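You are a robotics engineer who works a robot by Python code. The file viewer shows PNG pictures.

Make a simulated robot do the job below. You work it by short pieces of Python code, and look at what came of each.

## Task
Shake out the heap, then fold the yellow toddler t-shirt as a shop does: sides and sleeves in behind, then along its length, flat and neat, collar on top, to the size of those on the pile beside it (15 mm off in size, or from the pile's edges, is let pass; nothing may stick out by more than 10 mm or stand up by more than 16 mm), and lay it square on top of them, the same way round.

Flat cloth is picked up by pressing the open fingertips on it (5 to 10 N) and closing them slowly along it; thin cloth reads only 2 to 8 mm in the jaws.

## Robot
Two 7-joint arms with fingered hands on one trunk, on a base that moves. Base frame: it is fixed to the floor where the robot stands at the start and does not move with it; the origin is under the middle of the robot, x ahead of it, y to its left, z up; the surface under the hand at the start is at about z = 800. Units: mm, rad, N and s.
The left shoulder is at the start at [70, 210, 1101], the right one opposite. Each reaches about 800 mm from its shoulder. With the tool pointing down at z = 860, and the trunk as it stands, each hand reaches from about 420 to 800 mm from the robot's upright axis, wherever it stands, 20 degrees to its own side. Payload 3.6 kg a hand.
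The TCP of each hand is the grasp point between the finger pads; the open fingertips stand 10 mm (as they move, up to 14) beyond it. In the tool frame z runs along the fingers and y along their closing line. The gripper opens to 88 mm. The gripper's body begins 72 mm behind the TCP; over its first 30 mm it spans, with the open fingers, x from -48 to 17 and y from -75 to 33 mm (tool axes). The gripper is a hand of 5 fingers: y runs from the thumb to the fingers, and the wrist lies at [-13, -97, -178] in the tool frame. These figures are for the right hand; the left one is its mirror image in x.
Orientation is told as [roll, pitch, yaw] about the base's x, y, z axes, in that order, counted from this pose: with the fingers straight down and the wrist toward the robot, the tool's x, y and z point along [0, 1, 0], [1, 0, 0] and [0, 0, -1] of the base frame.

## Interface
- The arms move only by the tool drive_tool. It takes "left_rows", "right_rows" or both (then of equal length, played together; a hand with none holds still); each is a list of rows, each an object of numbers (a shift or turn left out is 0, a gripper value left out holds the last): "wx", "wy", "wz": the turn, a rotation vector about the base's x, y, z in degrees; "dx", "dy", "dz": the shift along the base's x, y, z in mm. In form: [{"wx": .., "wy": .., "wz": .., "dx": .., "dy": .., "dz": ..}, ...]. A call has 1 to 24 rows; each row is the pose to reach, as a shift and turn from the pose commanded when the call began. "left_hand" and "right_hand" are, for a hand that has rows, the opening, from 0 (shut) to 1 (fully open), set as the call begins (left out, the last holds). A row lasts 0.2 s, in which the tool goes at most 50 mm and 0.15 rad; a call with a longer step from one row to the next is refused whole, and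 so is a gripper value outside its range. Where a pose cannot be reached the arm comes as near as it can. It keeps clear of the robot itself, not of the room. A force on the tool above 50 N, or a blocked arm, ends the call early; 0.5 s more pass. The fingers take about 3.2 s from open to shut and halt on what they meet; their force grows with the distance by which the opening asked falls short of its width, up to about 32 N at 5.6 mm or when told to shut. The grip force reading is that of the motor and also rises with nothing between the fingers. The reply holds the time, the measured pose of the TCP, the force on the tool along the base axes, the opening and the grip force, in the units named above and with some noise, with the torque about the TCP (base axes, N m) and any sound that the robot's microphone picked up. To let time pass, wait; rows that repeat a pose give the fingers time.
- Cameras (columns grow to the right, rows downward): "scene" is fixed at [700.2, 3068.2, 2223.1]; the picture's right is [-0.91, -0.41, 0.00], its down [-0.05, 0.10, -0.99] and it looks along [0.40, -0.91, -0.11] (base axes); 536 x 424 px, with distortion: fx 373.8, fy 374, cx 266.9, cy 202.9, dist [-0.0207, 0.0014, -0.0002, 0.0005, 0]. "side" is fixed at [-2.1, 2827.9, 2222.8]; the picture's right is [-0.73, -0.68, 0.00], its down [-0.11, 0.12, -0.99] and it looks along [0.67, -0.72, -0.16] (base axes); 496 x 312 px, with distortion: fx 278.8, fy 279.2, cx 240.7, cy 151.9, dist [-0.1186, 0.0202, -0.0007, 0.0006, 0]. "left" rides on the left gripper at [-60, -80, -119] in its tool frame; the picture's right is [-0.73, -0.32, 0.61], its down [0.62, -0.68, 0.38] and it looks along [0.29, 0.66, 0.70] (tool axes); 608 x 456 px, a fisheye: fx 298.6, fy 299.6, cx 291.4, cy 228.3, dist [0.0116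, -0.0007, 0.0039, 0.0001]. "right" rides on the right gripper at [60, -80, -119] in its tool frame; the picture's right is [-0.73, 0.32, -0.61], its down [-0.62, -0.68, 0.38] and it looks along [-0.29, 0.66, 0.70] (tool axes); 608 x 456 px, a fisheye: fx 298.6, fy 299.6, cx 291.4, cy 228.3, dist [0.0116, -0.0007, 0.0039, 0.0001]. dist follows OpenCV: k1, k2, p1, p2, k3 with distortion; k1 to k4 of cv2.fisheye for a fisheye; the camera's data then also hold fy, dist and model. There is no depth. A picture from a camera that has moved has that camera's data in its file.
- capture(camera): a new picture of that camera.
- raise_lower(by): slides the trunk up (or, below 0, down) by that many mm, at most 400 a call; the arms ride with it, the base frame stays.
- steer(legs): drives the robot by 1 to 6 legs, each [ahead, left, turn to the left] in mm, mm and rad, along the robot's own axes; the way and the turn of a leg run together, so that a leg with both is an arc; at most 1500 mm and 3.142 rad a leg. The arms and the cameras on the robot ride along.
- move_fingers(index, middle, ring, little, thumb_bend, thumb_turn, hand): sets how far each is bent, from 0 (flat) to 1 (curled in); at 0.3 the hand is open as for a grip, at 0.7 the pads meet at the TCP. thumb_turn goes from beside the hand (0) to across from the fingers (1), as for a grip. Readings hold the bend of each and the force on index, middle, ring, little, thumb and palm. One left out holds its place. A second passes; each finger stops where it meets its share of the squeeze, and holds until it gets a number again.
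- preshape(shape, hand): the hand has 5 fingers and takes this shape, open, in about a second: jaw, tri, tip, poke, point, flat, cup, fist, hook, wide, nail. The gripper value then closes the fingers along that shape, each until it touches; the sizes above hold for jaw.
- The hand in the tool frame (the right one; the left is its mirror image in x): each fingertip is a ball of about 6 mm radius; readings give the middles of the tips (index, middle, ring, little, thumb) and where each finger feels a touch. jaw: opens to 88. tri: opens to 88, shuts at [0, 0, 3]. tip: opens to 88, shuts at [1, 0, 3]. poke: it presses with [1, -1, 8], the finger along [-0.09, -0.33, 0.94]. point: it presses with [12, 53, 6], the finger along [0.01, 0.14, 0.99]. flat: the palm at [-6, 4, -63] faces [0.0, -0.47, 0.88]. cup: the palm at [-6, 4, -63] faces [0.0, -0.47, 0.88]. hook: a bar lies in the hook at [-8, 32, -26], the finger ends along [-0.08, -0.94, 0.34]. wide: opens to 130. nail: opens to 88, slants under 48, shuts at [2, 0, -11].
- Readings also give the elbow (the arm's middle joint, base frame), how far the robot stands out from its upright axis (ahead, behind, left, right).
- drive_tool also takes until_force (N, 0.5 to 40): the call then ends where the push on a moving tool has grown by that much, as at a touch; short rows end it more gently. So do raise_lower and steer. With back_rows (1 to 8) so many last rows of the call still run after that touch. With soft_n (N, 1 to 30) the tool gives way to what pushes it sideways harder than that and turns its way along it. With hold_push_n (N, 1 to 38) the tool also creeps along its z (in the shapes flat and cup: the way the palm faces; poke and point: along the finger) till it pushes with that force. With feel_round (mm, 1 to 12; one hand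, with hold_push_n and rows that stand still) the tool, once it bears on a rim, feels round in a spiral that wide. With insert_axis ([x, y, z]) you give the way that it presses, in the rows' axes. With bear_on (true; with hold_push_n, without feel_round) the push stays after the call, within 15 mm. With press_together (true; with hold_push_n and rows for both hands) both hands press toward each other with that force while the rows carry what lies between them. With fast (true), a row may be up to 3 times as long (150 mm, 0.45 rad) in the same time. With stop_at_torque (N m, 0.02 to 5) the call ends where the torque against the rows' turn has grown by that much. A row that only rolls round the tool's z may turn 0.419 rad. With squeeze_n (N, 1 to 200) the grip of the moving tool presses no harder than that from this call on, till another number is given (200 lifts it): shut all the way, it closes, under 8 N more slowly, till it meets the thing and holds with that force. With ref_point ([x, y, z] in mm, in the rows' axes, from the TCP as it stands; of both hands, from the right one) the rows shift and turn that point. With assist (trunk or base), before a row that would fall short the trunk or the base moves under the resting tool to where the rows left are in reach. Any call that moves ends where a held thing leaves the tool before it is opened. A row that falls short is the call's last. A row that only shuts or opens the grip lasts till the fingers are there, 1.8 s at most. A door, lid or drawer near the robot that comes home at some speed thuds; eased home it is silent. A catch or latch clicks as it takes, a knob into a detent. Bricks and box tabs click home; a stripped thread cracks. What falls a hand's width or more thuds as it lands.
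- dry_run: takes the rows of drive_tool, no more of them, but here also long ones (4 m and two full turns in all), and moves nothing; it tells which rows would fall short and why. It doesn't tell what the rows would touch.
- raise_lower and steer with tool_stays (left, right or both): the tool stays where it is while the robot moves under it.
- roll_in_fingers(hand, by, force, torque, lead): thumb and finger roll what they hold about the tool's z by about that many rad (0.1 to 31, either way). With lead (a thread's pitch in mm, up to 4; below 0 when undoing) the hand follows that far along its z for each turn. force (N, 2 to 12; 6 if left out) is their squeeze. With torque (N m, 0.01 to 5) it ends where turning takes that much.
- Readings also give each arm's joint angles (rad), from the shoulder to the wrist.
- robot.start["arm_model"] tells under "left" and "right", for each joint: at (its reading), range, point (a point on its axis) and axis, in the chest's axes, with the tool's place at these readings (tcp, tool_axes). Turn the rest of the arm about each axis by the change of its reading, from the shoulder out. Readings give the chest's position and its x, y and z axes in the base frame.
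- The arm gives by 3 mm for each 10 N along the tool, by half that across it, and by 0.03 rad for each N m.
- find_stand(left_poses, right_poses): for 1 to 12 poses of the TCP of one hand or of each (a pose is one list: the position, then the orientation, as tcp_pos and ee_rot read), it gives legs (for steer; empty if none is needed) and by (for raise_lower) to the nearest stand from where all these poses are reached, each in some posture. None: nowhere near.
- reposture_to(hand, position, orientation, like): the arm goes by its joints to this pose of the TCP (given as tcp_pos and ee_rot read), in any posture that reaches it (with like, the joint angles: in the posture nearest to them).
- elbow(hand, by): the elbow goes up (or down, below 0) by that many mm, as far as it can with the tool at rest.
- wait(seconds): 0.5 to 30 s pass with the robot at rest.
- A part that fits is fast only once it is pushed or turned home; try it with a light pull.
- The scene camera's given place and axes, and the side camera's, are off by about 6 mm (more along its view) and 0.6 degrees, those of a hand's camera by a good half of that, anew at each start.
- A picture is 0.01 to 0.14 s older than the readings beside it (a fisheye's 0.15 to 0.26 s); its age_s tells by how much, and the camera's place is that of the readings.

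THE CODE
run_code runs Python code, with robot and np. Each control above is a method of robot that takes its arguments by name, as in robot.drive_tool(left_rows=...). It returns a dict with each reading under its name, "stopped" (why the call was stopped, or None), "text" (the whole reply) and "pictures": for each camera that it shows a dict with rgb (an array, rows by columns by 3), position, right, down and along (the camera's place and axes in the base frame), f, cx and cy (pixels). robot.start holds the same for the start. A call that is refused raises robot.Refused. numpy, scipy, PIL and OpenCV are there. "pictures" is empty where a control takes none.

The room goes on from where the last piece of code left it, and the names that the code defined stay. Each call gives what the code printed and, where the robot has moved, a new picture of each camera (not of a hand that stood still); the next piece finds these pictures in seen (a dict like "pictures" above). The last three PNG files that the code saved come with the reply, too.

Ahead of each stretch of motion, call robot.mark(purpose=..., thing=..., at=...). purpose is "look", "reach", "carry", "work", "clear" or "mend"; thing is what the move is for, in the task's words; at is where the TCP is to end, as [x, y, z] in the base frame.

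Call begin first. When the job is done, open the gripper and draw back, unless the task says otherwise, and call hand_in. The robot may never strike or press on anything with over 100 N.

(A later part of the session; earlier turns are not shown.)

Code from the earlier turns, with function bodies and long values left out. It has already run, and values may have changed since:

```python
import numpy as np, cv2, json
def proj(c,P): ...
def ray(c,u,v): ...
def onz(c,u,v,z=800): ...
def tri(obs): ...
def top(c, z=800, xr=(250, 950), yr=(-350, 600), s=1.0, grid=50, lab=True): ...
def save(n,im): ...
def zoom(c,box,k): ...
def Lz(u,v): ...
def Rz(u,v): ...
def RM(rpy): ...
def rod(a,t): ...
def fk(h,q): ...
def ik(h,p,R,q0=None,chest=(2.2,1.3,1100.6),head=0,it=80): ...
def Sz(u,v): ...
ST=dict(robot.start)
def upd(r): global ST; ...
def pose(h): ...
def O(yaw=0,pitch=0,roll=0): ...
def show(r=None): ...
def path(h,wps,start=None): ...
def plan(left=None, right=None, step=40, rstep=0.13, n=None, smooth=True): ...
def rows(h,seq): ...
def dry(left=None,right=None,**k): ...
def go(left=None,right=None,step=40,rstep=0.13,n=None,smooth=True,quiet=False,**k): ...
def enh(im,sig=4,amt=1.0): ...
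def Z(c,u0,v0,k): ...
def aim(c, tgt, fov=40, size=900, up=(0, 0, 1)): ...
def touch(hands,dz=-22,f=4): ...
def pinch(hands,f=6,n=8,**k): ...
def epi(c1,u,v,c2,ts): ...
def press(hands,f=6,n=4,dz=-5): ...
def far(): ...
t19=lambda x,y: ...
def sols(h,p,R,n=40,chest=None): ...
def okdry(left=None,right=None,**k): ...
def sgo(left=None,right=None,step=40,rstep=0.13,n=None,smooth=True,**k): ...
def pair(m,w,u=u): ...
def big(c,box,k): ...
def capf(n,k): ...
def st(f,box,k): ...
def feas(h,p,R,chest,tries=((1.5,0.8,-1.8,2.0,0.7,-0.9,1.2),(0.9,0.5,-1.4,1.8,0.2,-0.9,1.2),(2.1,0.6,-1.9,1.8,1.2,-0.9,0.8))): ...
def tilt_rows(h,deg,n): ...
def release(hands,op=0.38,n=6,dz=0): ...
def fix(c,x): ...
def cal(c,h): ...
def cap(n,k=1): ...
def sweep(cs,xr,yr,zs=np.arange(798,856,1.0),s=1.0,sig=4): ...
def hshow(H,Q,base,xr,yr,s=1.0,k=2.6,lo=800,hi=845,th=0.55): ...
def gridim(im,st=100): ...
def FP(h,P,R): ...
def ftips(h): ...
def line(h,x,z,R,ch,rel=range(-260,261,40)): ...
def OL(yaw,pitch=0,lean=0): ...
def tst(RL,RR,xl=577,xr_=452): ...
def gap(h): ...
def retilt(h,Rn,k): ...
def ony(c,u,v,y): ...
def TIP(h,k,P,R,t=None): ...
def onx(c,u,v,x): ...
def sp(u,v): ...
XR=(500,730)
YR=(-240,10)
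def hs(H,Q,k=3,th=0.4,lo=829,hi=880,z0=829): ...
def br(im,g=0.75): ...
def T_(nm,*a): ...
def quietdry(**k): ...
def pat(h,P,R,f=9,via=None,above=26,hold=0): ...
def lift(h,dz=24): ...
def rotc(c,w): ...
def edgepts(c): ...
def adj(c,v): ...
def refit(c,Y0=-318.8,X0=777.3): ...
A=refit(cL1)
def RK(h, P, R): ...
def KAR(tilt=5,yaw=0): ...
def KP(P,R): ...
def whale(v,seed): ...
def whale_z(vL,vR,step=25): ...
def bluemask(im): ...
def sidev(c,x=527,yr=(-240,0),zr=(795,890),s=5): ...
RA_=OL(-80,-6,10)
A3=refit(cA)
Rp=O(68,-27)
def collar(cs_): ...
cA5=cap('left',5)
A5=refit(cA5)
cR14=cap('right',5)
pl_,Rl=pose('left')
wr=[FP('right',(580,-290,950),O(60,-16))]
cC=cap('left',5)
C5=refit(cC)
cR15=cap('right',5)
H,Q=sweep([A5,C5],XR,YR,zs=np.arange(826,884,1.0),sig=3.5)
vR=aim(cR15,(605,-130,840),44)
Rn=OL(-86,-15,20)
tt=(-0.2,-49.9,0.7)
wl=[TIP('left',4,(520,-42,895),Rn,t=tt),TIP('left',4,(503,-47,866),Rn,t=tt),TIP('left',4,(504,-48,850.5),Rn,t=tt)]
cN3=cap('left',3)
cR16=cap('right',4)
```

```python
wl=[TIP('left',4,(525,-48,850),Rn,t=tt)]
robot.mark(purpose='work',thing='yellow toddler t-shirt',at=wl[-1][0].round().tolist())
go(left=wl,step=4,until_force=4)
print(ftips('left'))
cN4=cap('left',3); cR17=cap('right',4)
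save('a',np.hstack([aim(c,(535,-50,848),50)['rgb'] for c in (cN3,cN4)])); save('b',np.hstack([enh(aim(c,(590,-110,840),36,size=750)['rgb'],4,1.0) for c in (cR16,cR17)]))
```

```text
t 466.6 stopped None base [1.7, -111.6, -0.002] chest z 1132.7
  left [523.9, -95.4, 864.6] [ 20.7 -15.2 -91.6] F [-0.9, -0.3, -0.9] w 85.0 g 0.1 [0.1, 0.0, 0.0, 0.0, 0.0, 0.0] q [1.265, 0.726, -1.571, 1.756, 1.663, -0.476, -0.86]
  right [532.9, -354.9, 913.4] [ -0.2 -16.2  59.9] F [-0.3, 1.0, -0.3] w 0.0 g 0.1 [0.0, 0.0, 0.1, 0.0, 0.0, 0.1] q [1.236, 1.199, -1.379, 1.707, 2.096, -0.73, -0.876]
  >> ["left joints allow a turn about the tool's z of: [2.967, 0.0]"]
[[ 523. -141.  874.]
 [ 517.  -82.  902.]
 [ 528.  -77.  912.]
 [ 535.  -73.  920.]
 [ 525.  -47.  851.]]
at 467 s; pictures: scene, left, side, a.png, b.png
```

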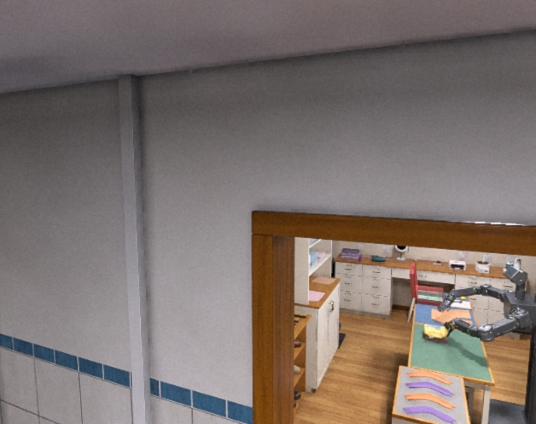

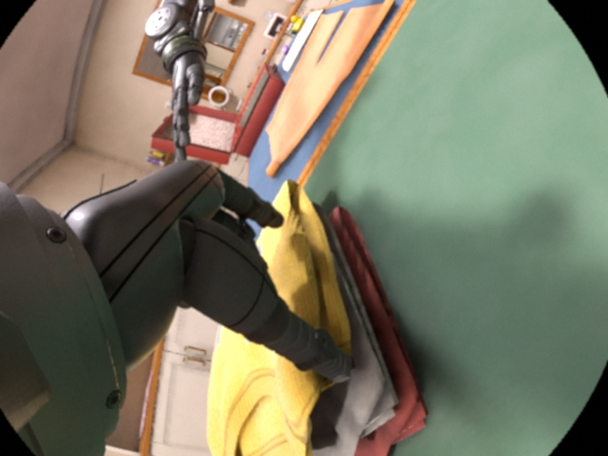

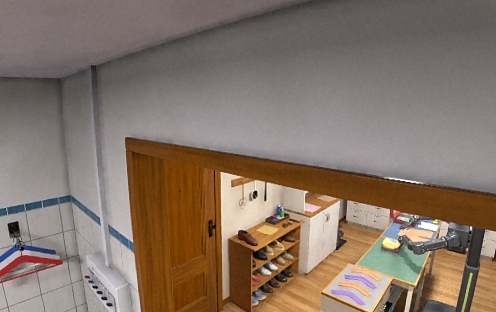

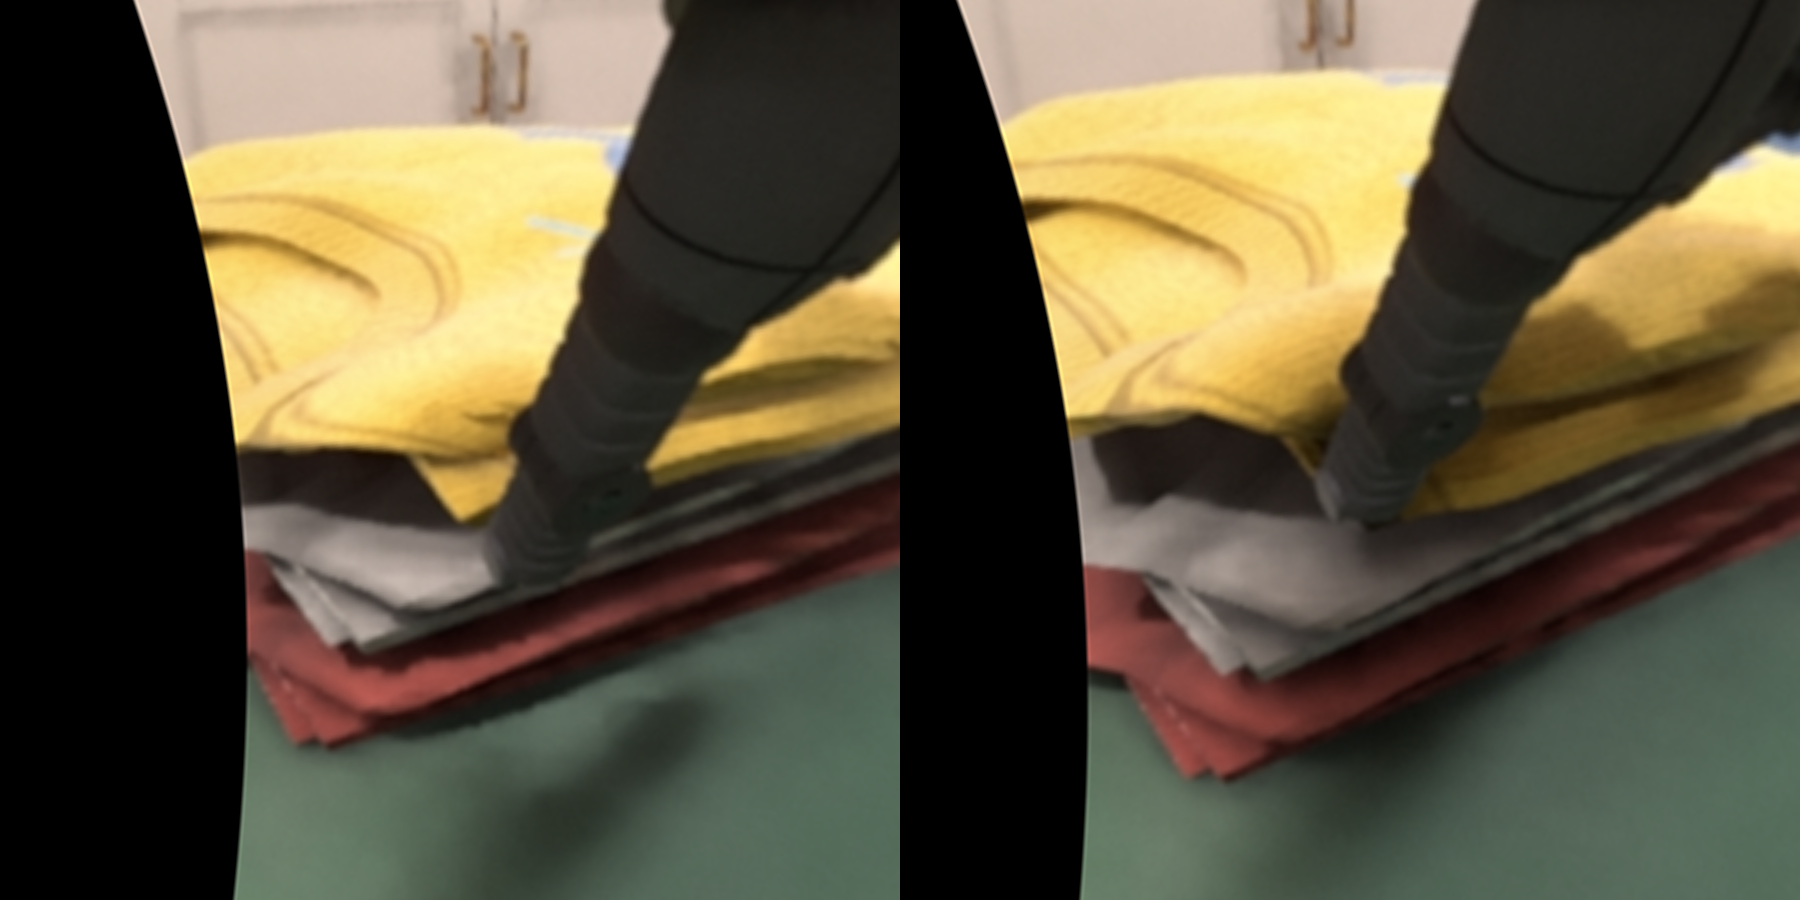

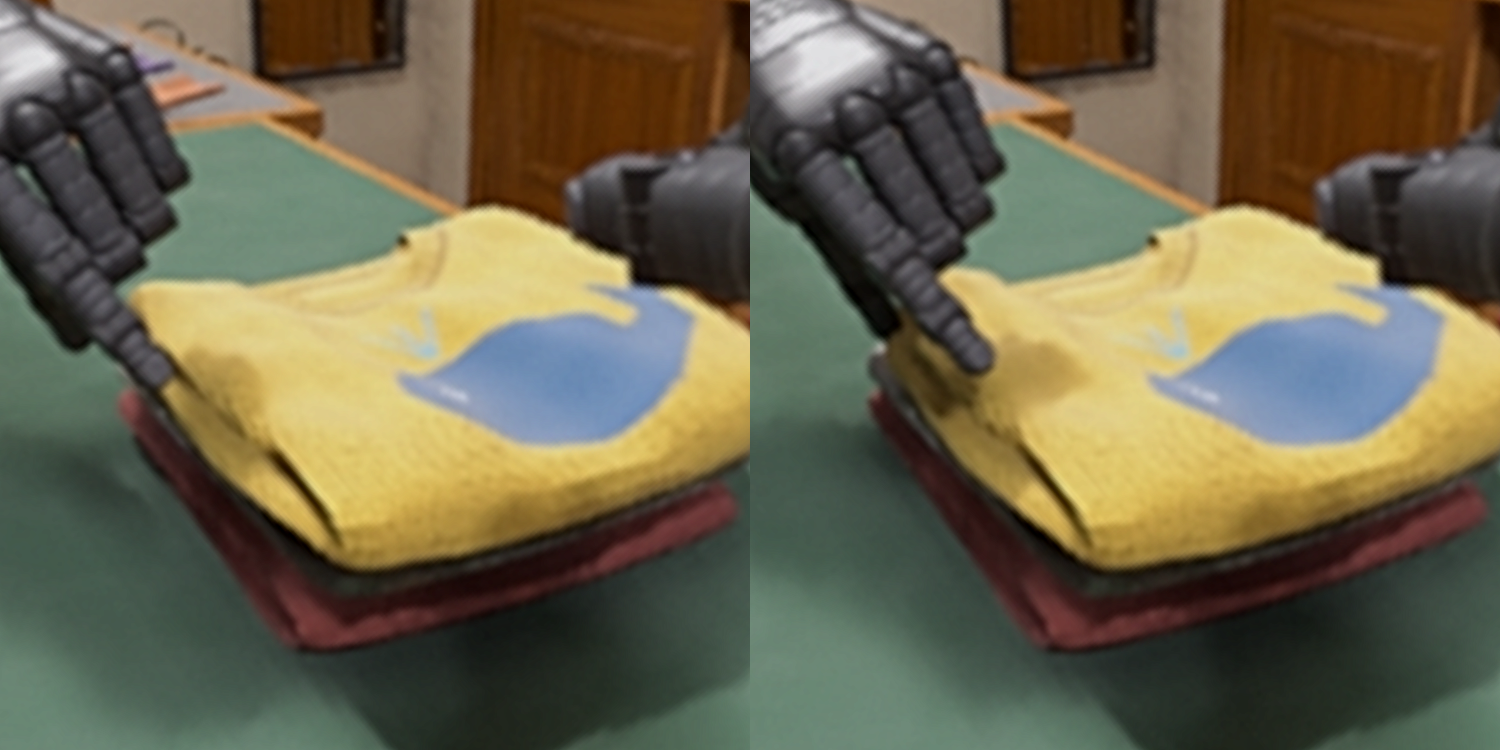

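```python
wl=[TIP('left',4,(519,-48,853),Rn,t=tt),TIP('left',4,(503,-47,858),Rn,t=tt),TIP('left',4,(505,-40,895),Rn,t=tt),(np.array([652,-42,940.]),RA_)]
robot.mark(purpose='clear',thing='yellow toddler t-shirt',at=wl[-1][0].round().tolist())
sgo(left=wl[:2],step=7,quiet=True); sgo(left=wl[2:],step=30,quiet=True); upd(robot.wait(seconds=0.5))
cD=cap('left',5); D=refit(cD); cR18=cap('right',5); print(D['position'])
save('a',top(D,z=850,xr=(490,730),yr=(-250,10),s=4,grid=10))
save('b',np.hstack([enh(aim(c,(605,-120,840),40,size=750)['rgb'],4,1.0) for c in (cR15,cR18)]))
```

```text
[-0.12, -0.11, 0.14, 0.47, 0.06, 0.33] 0.19
[ 560.1   40.6 1034.5]
at 470 s; pictures: scene, left, side, a.png, b.png
```

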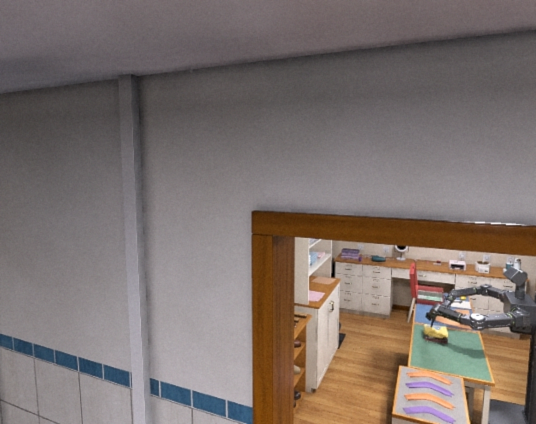

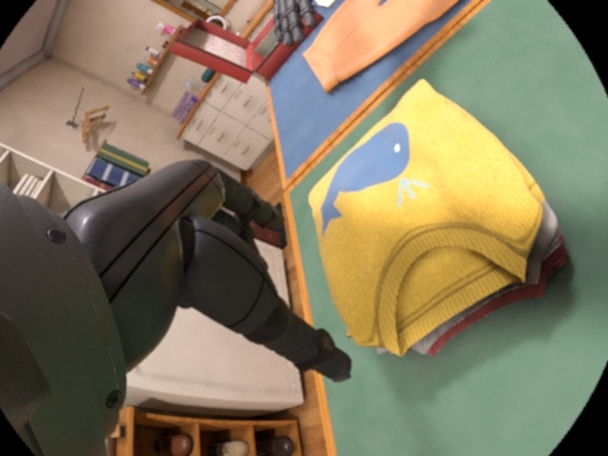

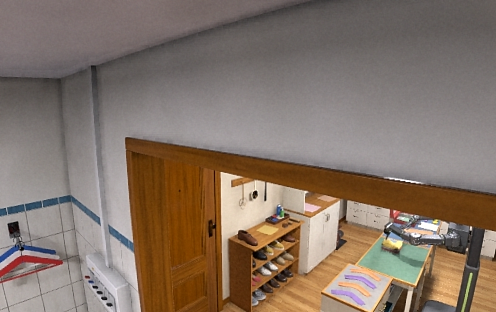

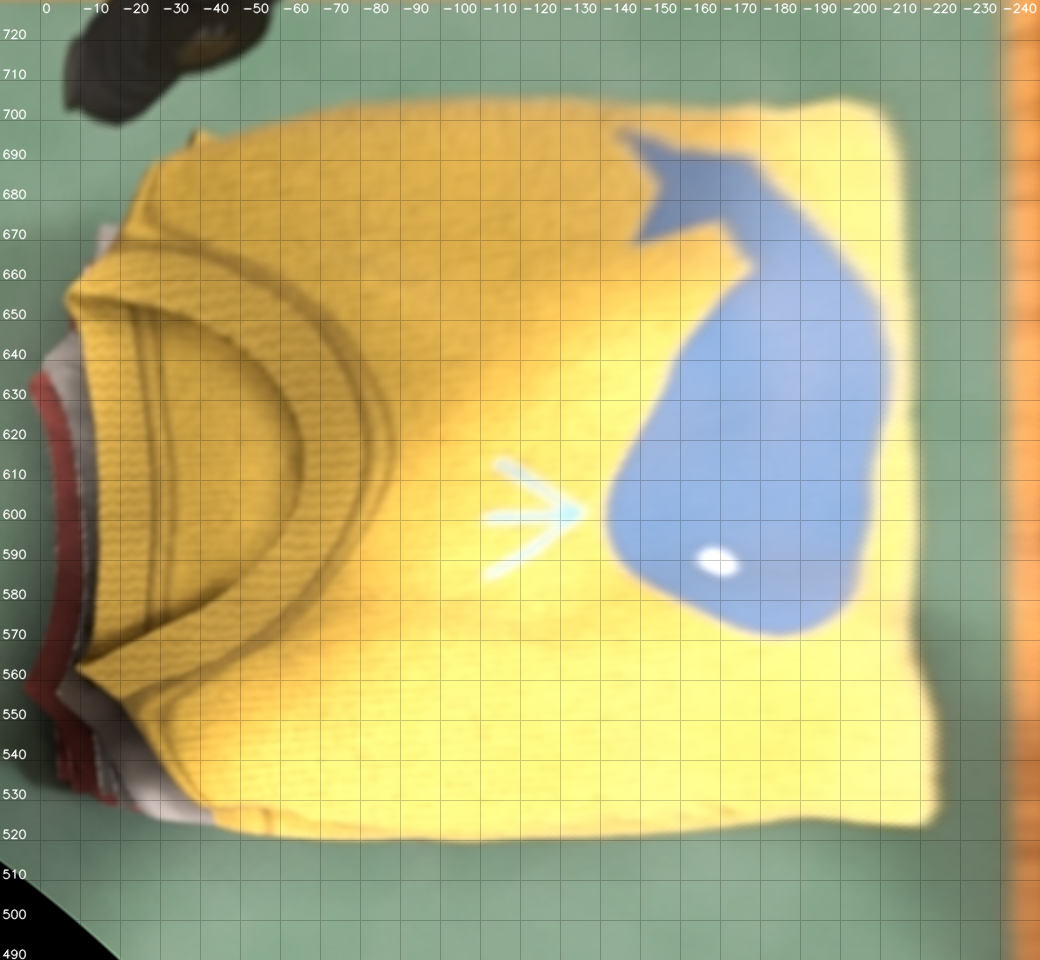

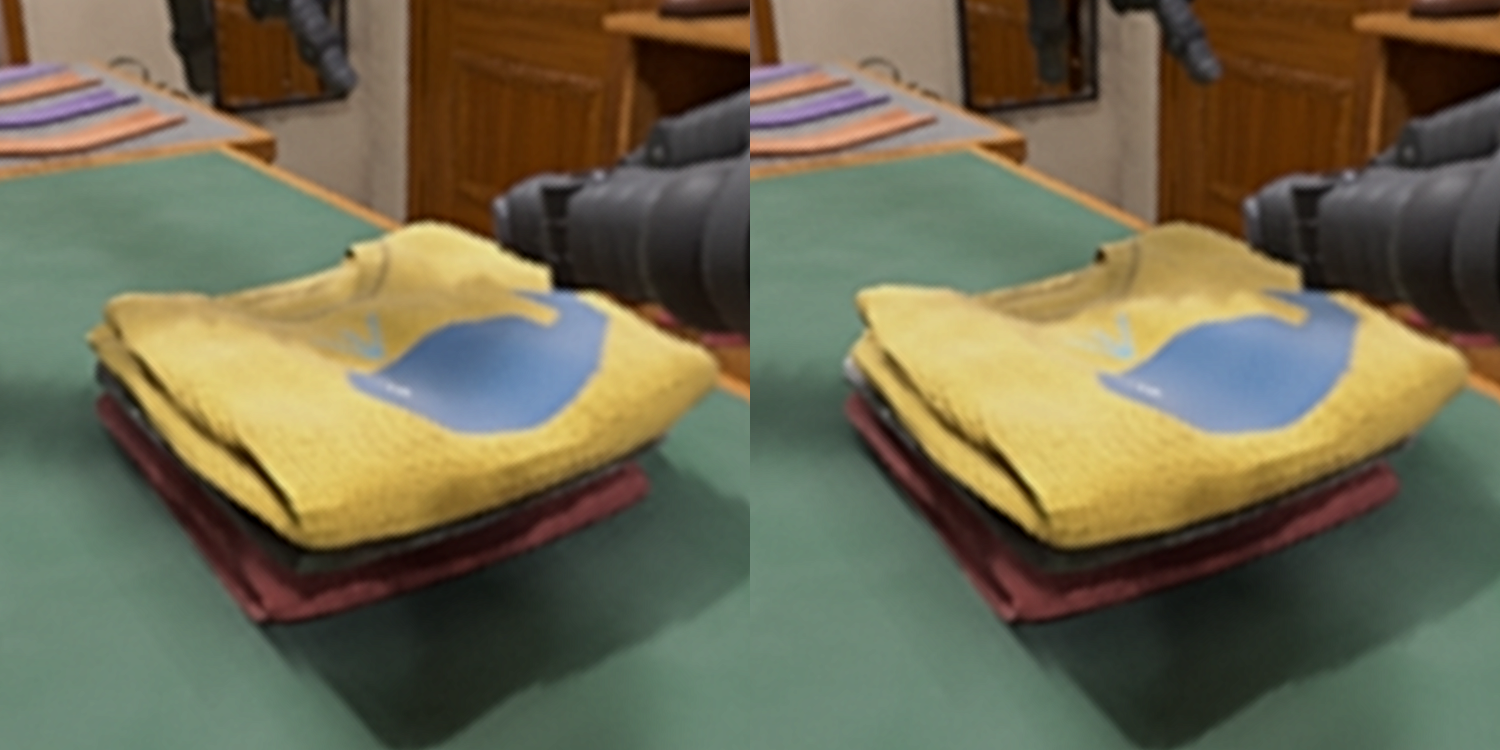

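```python
R=O(74,-23.5); P=np.array([661,-48,851.])
pl_,Rl=pose('left')
wl=[(pl_+[4,6,12],Rl),(pl_+[8,12,24],Rl)]
wr=[FP('right',(640,-130,915),O(70,-21)),FP('right',P+[1,0,30],R)]
robot.mark(purpose='work',thing='yellow toddler t-shirt',at=FP('right',P,R)[0].round().tolist())
print(quietdry(right=wr+[FP('right',P+[0,0,-14],R)]))
sgo(left=wl,right=wr,step=32,quiet=True)
r=go(right=[FP('right',P+[0,0,-14],R)],step=8,until_force=16)
print(ftips('right'),ST['right_moment'])
c1=cap('left',2); save('a',top(c1,z=855,xr=(480,750),yr=(-260,30),s=3,grid=25))
```

```text
True
t 475.8 stopped None base [1.7, -111.6, -0.002] chest z 1132.3
  left [659.5, -29.2, 964.2] [ 10.1  -7.4 -81.2] F [-0.6, 0.0, -0.6] w 85.0 g 0.0 [0.0, 0.0, 0.0, 0.1, 0.1, 0.0] q [1.492, 0.468, -1.419, 1.018, 1.993, -1.033, -1.061]
  right [632.6, -116.1, 797.2] [  0.  -24.5  74. ] F [1.5, 3.2, 14.2] w 0.0 g 0.1 [0.1, 0.0, 0.1, 0.1, 0.0, 0.0] q [1.061, 0.297, -1.237, 0.822, 2.178, -0.796, -1.374]
  >> ["right joints allow a turn about the tool's z of: [0.349, -0.175]"]
[[642. -51. 851.]
 [662. -46. 853.]
 [678. -59. 855.]
 [691. -86. 853.]
 [609. -81. 854.]] [0.3, -0.17, -0.01]
at 476 s; pictures: scene, right, left, side, a.png
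```

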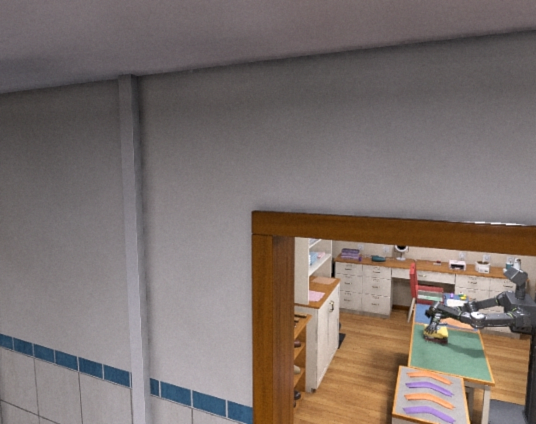

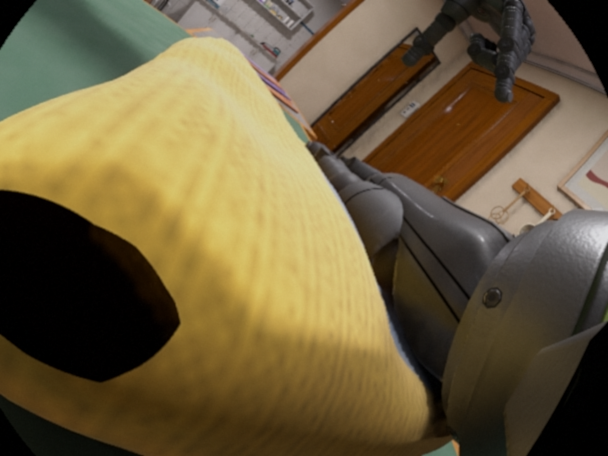

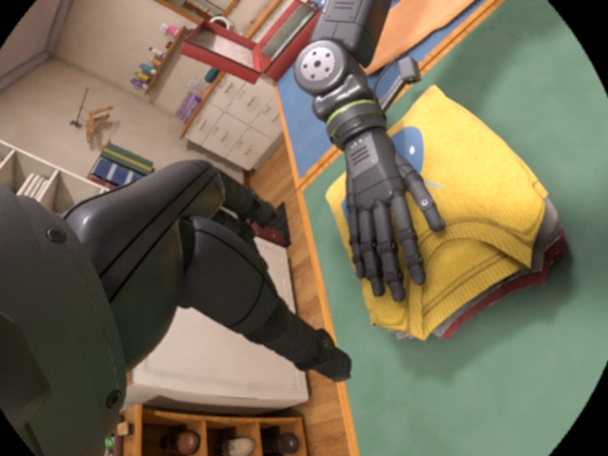

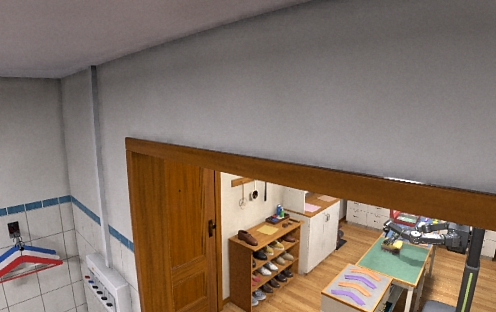

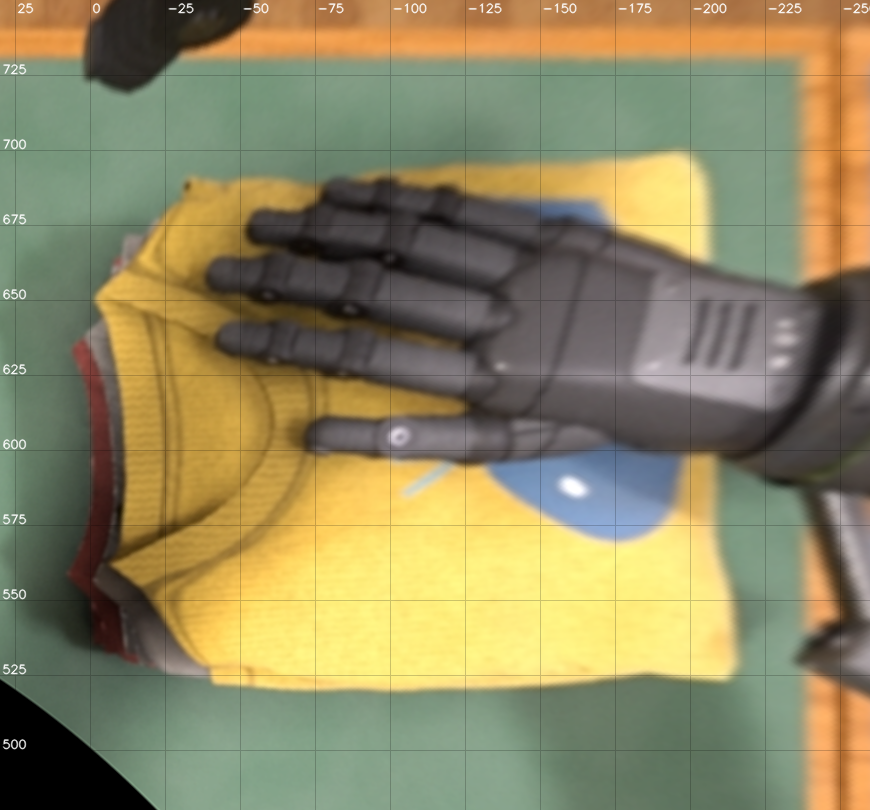

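```python
R=O(73,-24); P=np.array([668,-108,851.])
robot.mark(purpose='work',thing='yellow toddler t-shirt',at=FP('right',P,R)[0].round().tolist())
sgo(right=lift('right',34)+[FP('right',P+[1,0,28],R)],step=30,quiet=True)
r=go(right=[FP('right',P+[0,0,-14],R)],step=8,until_force=16)
print(ftips('right'),ST['right_moment'])
wr=lift('right',40)+[FP('right',(580,-290,950),O(60,-16))]
robot.mark(purpose='clear',thing='yellow toddler t-shirt',at=wr[-1][0].round().tolist())
sgo(right=wr,step=35,quiet=True); upd(robot.wait(seconds=0.5))
cE=cap('left',5); E=refit(cE); cR19=cap('right',5); print(E['position'],cR19['position'])
save('a',top(E,z=850,xr=(490,730),yr=(-250,10),s=4,grid=10))
save('b',np.hstack([enh(aim(c,(605,-120,840),40,size=750)['rgb'],4,1.0) for c in (cR18,cR19)]))
```

```text
t 479.3 stopped None base [1.7, -111.6, -0.004] chest z 1133.4
  left [659.1, -29.5, 964.1] [ 10.1  -7.4 -81.2] F [-0.4, -0.4, -0.7] w 85.0 g 0.0 [0.0, 0.0, 0.1, 0.0, 0.0, 0.0] q [1.489, 0.466, -1.419, 1.016, 1.993, -1.031, -1.065]
  right [638.4, -175.9, 797.0] [ -0.2 -25.3  72.9] F [-0.2, 0.2, 15.7] w 0.0 g 0.0 [0.1, 0.1, 0.1, 0.0, 0.0, 0.1] q [1.038, 0.386, -1.178, 0.801, 2.22, -0.878, -1.459]
  >> ["right joints allow a turn about the tool's z of: [0.524, -0.175]"]
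[[ 649. -110.  855.]
 [ 669. -108.  854.]
 [ 684. -121.  854.]
 [ 696. -148.  854.]
 [ 615. -141.  855.]] [0.73, -0.26, -0.08]
[-0.08, -0.11, 0.09, 0.45, 0.01, 0.3] 0.28
[ 568.4   52.3 1058.5] [ 420.9 -418.9 1003.1]
at 483 s; pictures: scene, right, side, a.png, b.png
```

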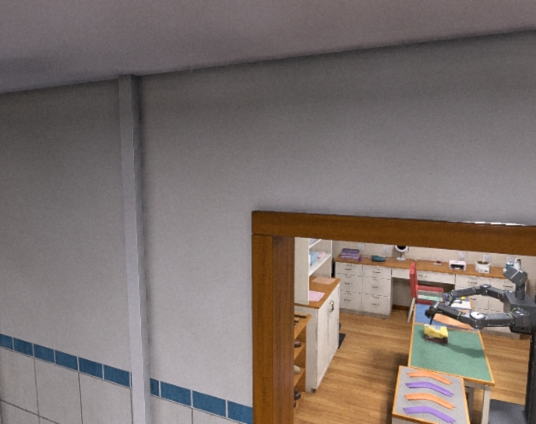

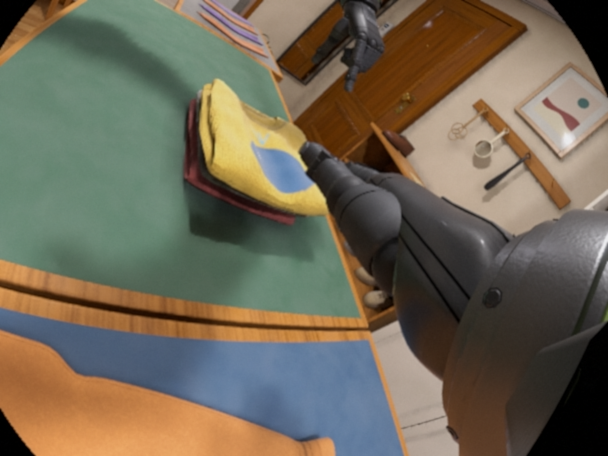

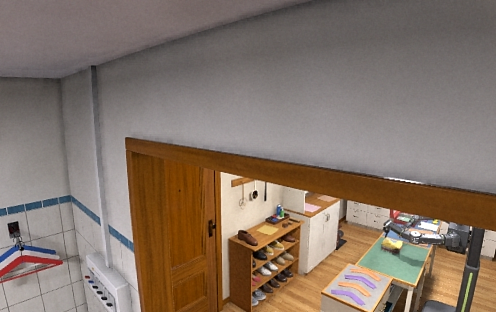

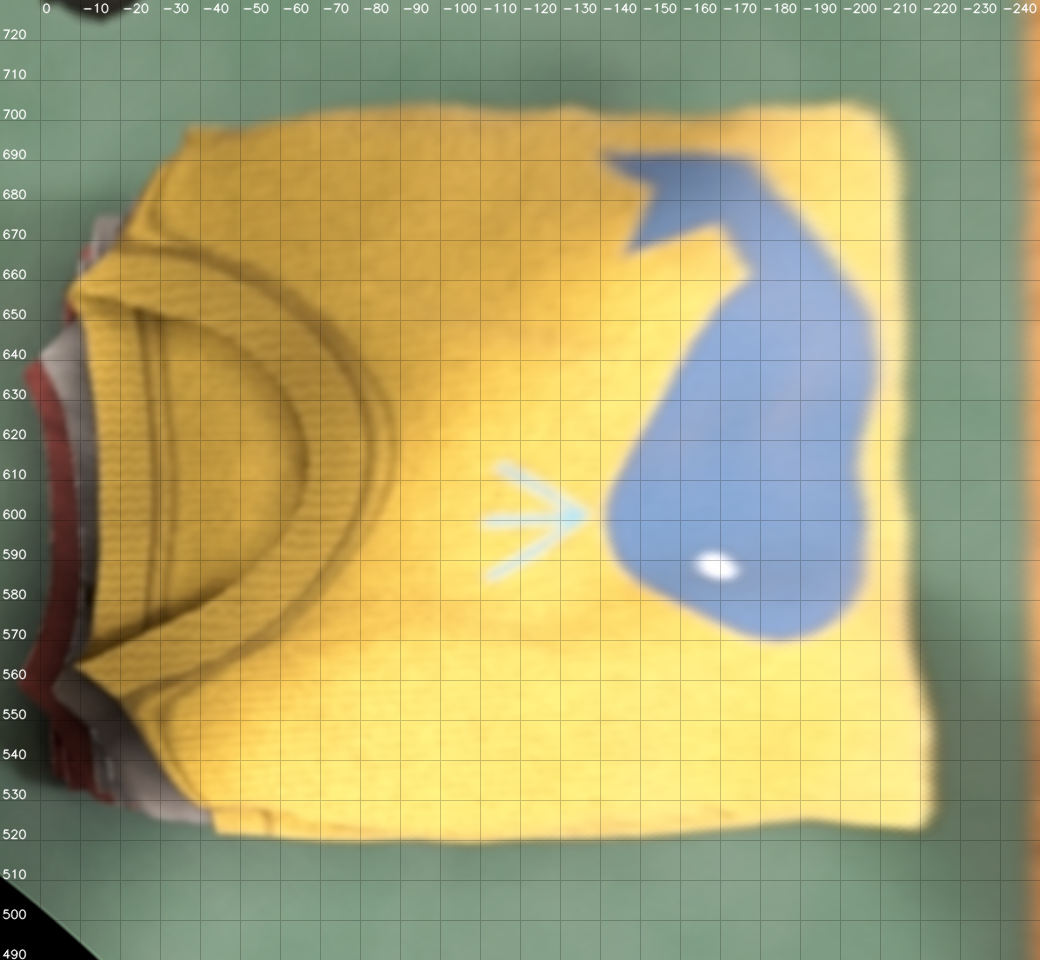

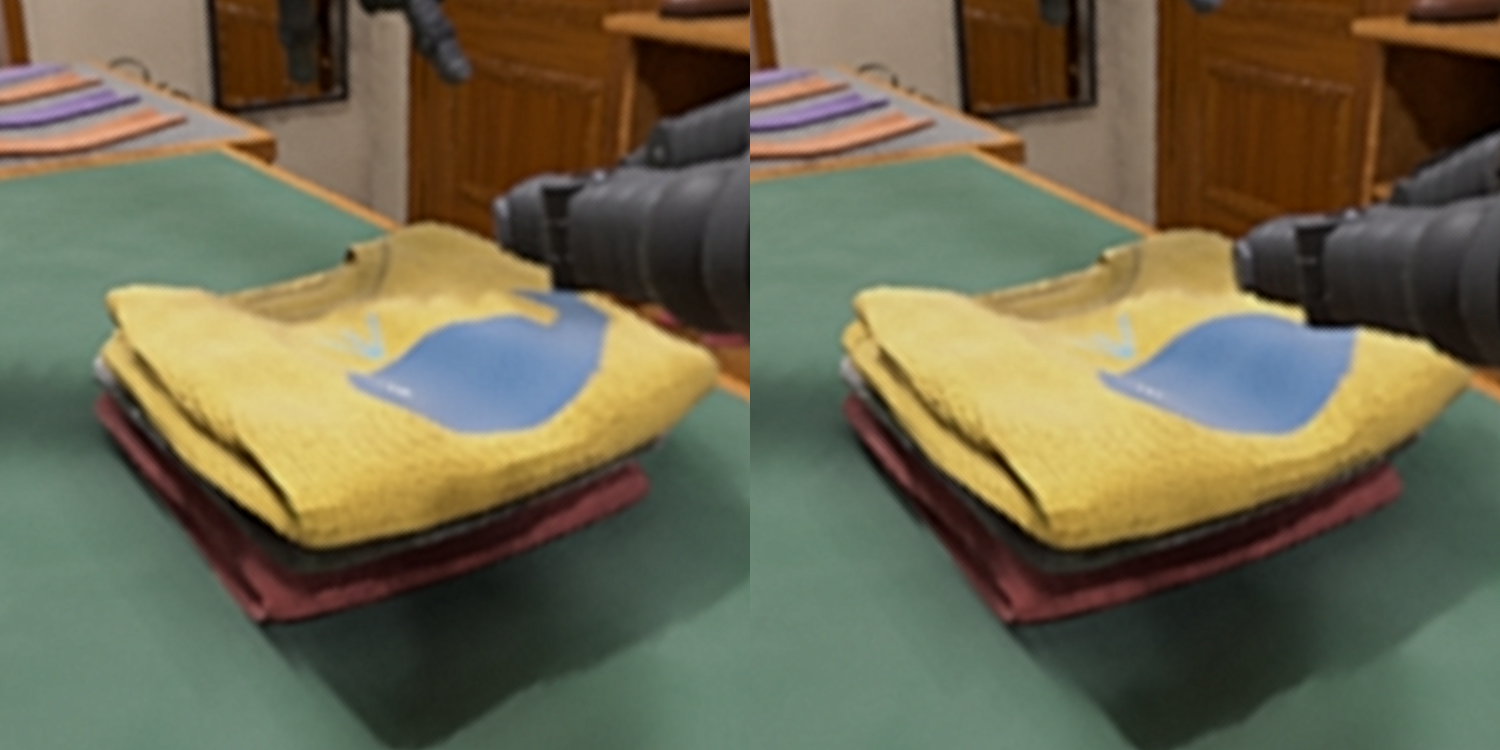

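```python
wl=[(np.array([555,75,1030.]),OL(-74,-6,8))]
wr=[(np.array([480,-345,1000.]),O(52,-10))]
robot.mark(purpose='clear',thing='yellow toddler t-shirt',at=wl[-1][0].round().tolist())
sgo(left=wl,right=wr,step=30,quiet=True)
upd(robot.preshape(shape='jaw',hand='right')); show()
cG=cap('left',5); cR20=cap('right',5); print(ftips('left'),ftips('right'))
save('a',np.hstack([enh(aim(c,(608,-110,840),42,size=750)['rgb'],4,1.0) for c in (cG,cR20)]))
vL=aim(E,(610,-120,855),55,up=(1,0,0)); vR=aim(cR19,(605,-120,850),36)
save('b',np.hstack([vL['rgb'],enh(vR['rgb'],4,1.0)]))
```

```text
t 485.9 stopped None base [1.7, -111.6, -0.002] chest z 1131.0
  left [554.6, 75.0, 1030.3] [  7.5  -8.4 -74.9] F [-0.6, -0.1, -0.4] w 85.0 g 0.2 [0.0, 0.0, 0.0, 0.0, 0.0, 0.0] q [1.587, 0.986, -1.396, 1.625, 2.009, -1.065, -0.773]
  right [480.3, -344.3, 1000.0] [ -0.1 -10.1  52.3] F [-0.1, 0.5, -0.2] w 84.0 g 0.1 [0.1, 0.0, 0.0, 0.0, 0.0, 0.0] q [1.477, 1.337, -1.372, 2.03, 1.805, -0.876, -0.286]
[[ 567.   30. 1034.]
 [ 554.   84. 1070.]
 [ 566.   91. 1078.]
 [ 573.   96. 1084.]
 [ 542.  123. 1022.]] [[ 508. -300. 1008.]
 [ 519. -310. 1006.]
 [ 532. -317. 1010.]
 [ 538. -330. 1027.]
 [ 450. -374.  990.]]
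at 486 s; pictures: scene, right, left, side, a.png, b.png
```

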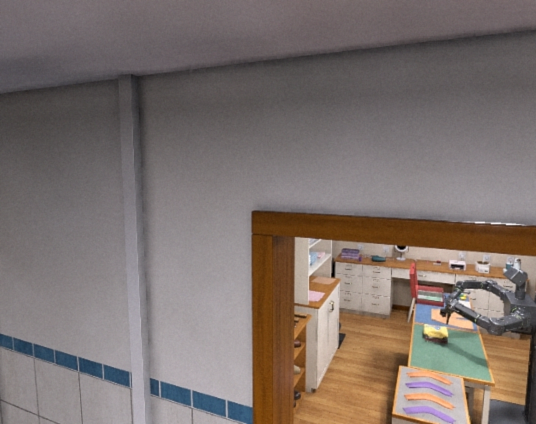

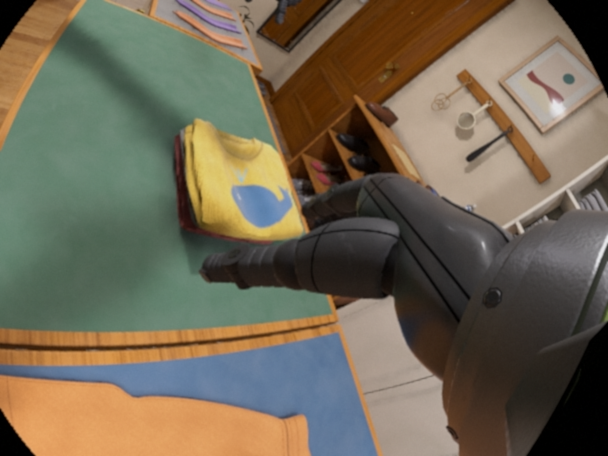

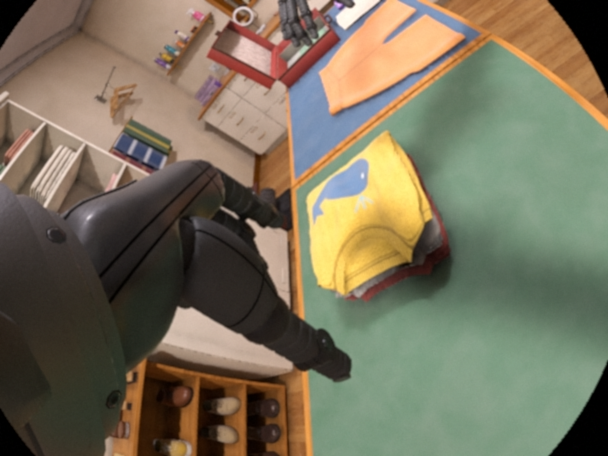

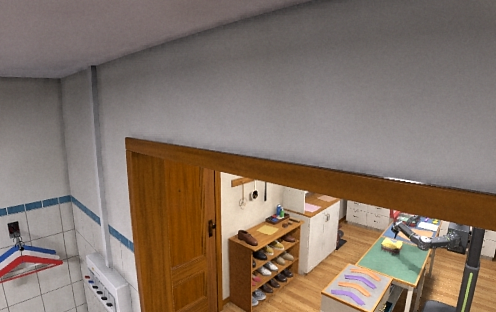

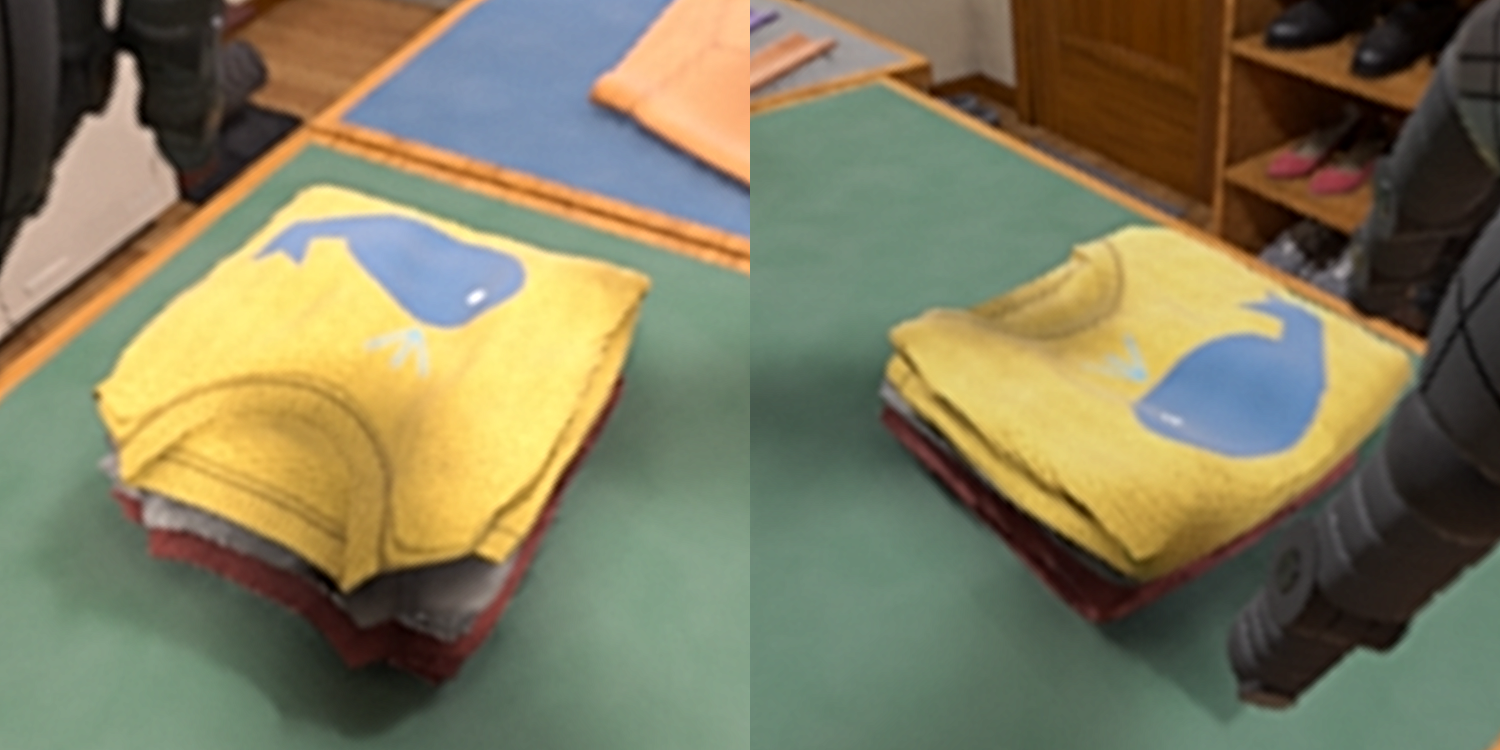

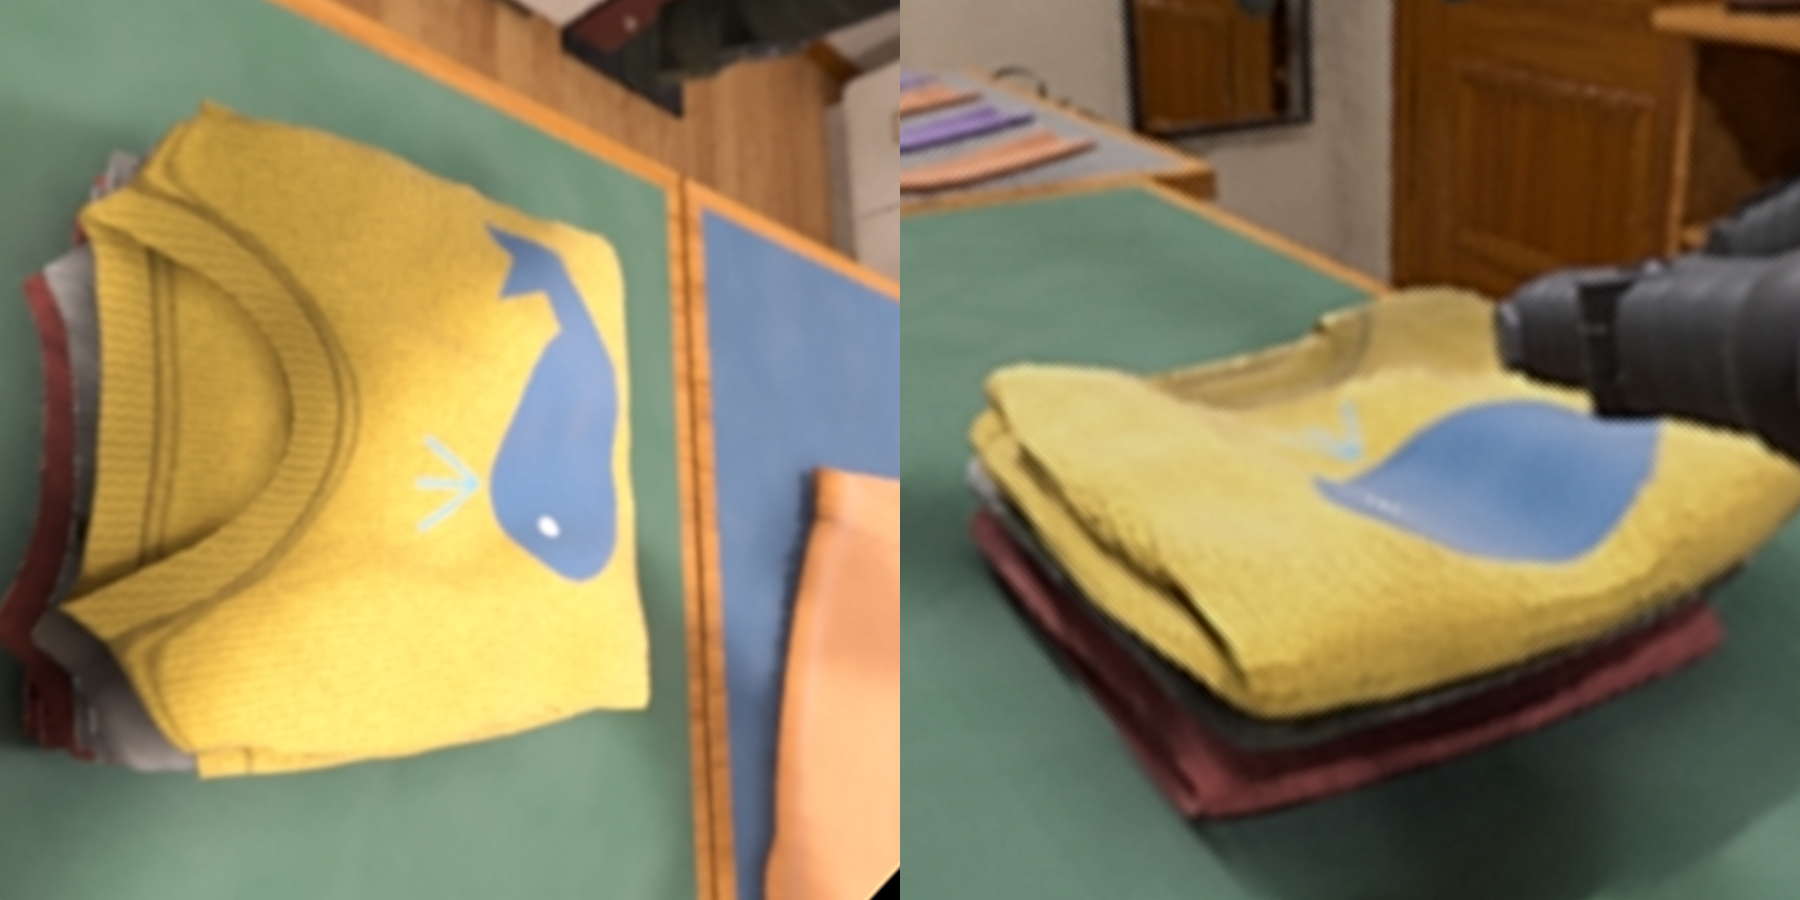

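```python
v1=aim(cG,(608,-110,840),42,size=750); v2=aim(cR20,(608,-110,840),42,size=750)
for nm,a,b in [('eye',(476,297),(421,418)),('spout',(416,329),(392,381)),('tail2',(301,264),(487,304)),('tailR',(300,223),(570,318)),('neck',(348,238),(531,338)),('near fold top',(650,283),(383,560)),('near hem',(497,563),(137,380)),('near shoulder',(478,550),(139,337)),('far tip',(126,481),(325,246))]:
    T_(nm,(v1,*a),(v2,*b))
```

```text
eye [ 587. -162.  856.] err 1.5
spout [ 600. -131.  853.] err 1.0
tail2 [ 658. -131.  867.] err 1.6
tailR [ 679. -161.  864.] err 3.9
neck [ 653. -161.  865.] err 3.5
near fold top [ 524. -210.  855.] err 1.2
near hem [521. -45. 844.] err 1.0
near shoulder [528. -37. 859.] err 3.3
far tip [658.  -9. 847.] err 3.8
at 486 s; pictures: none, as the robot has not moved
```

Request:
hand_in()

```text
Handed in.
```

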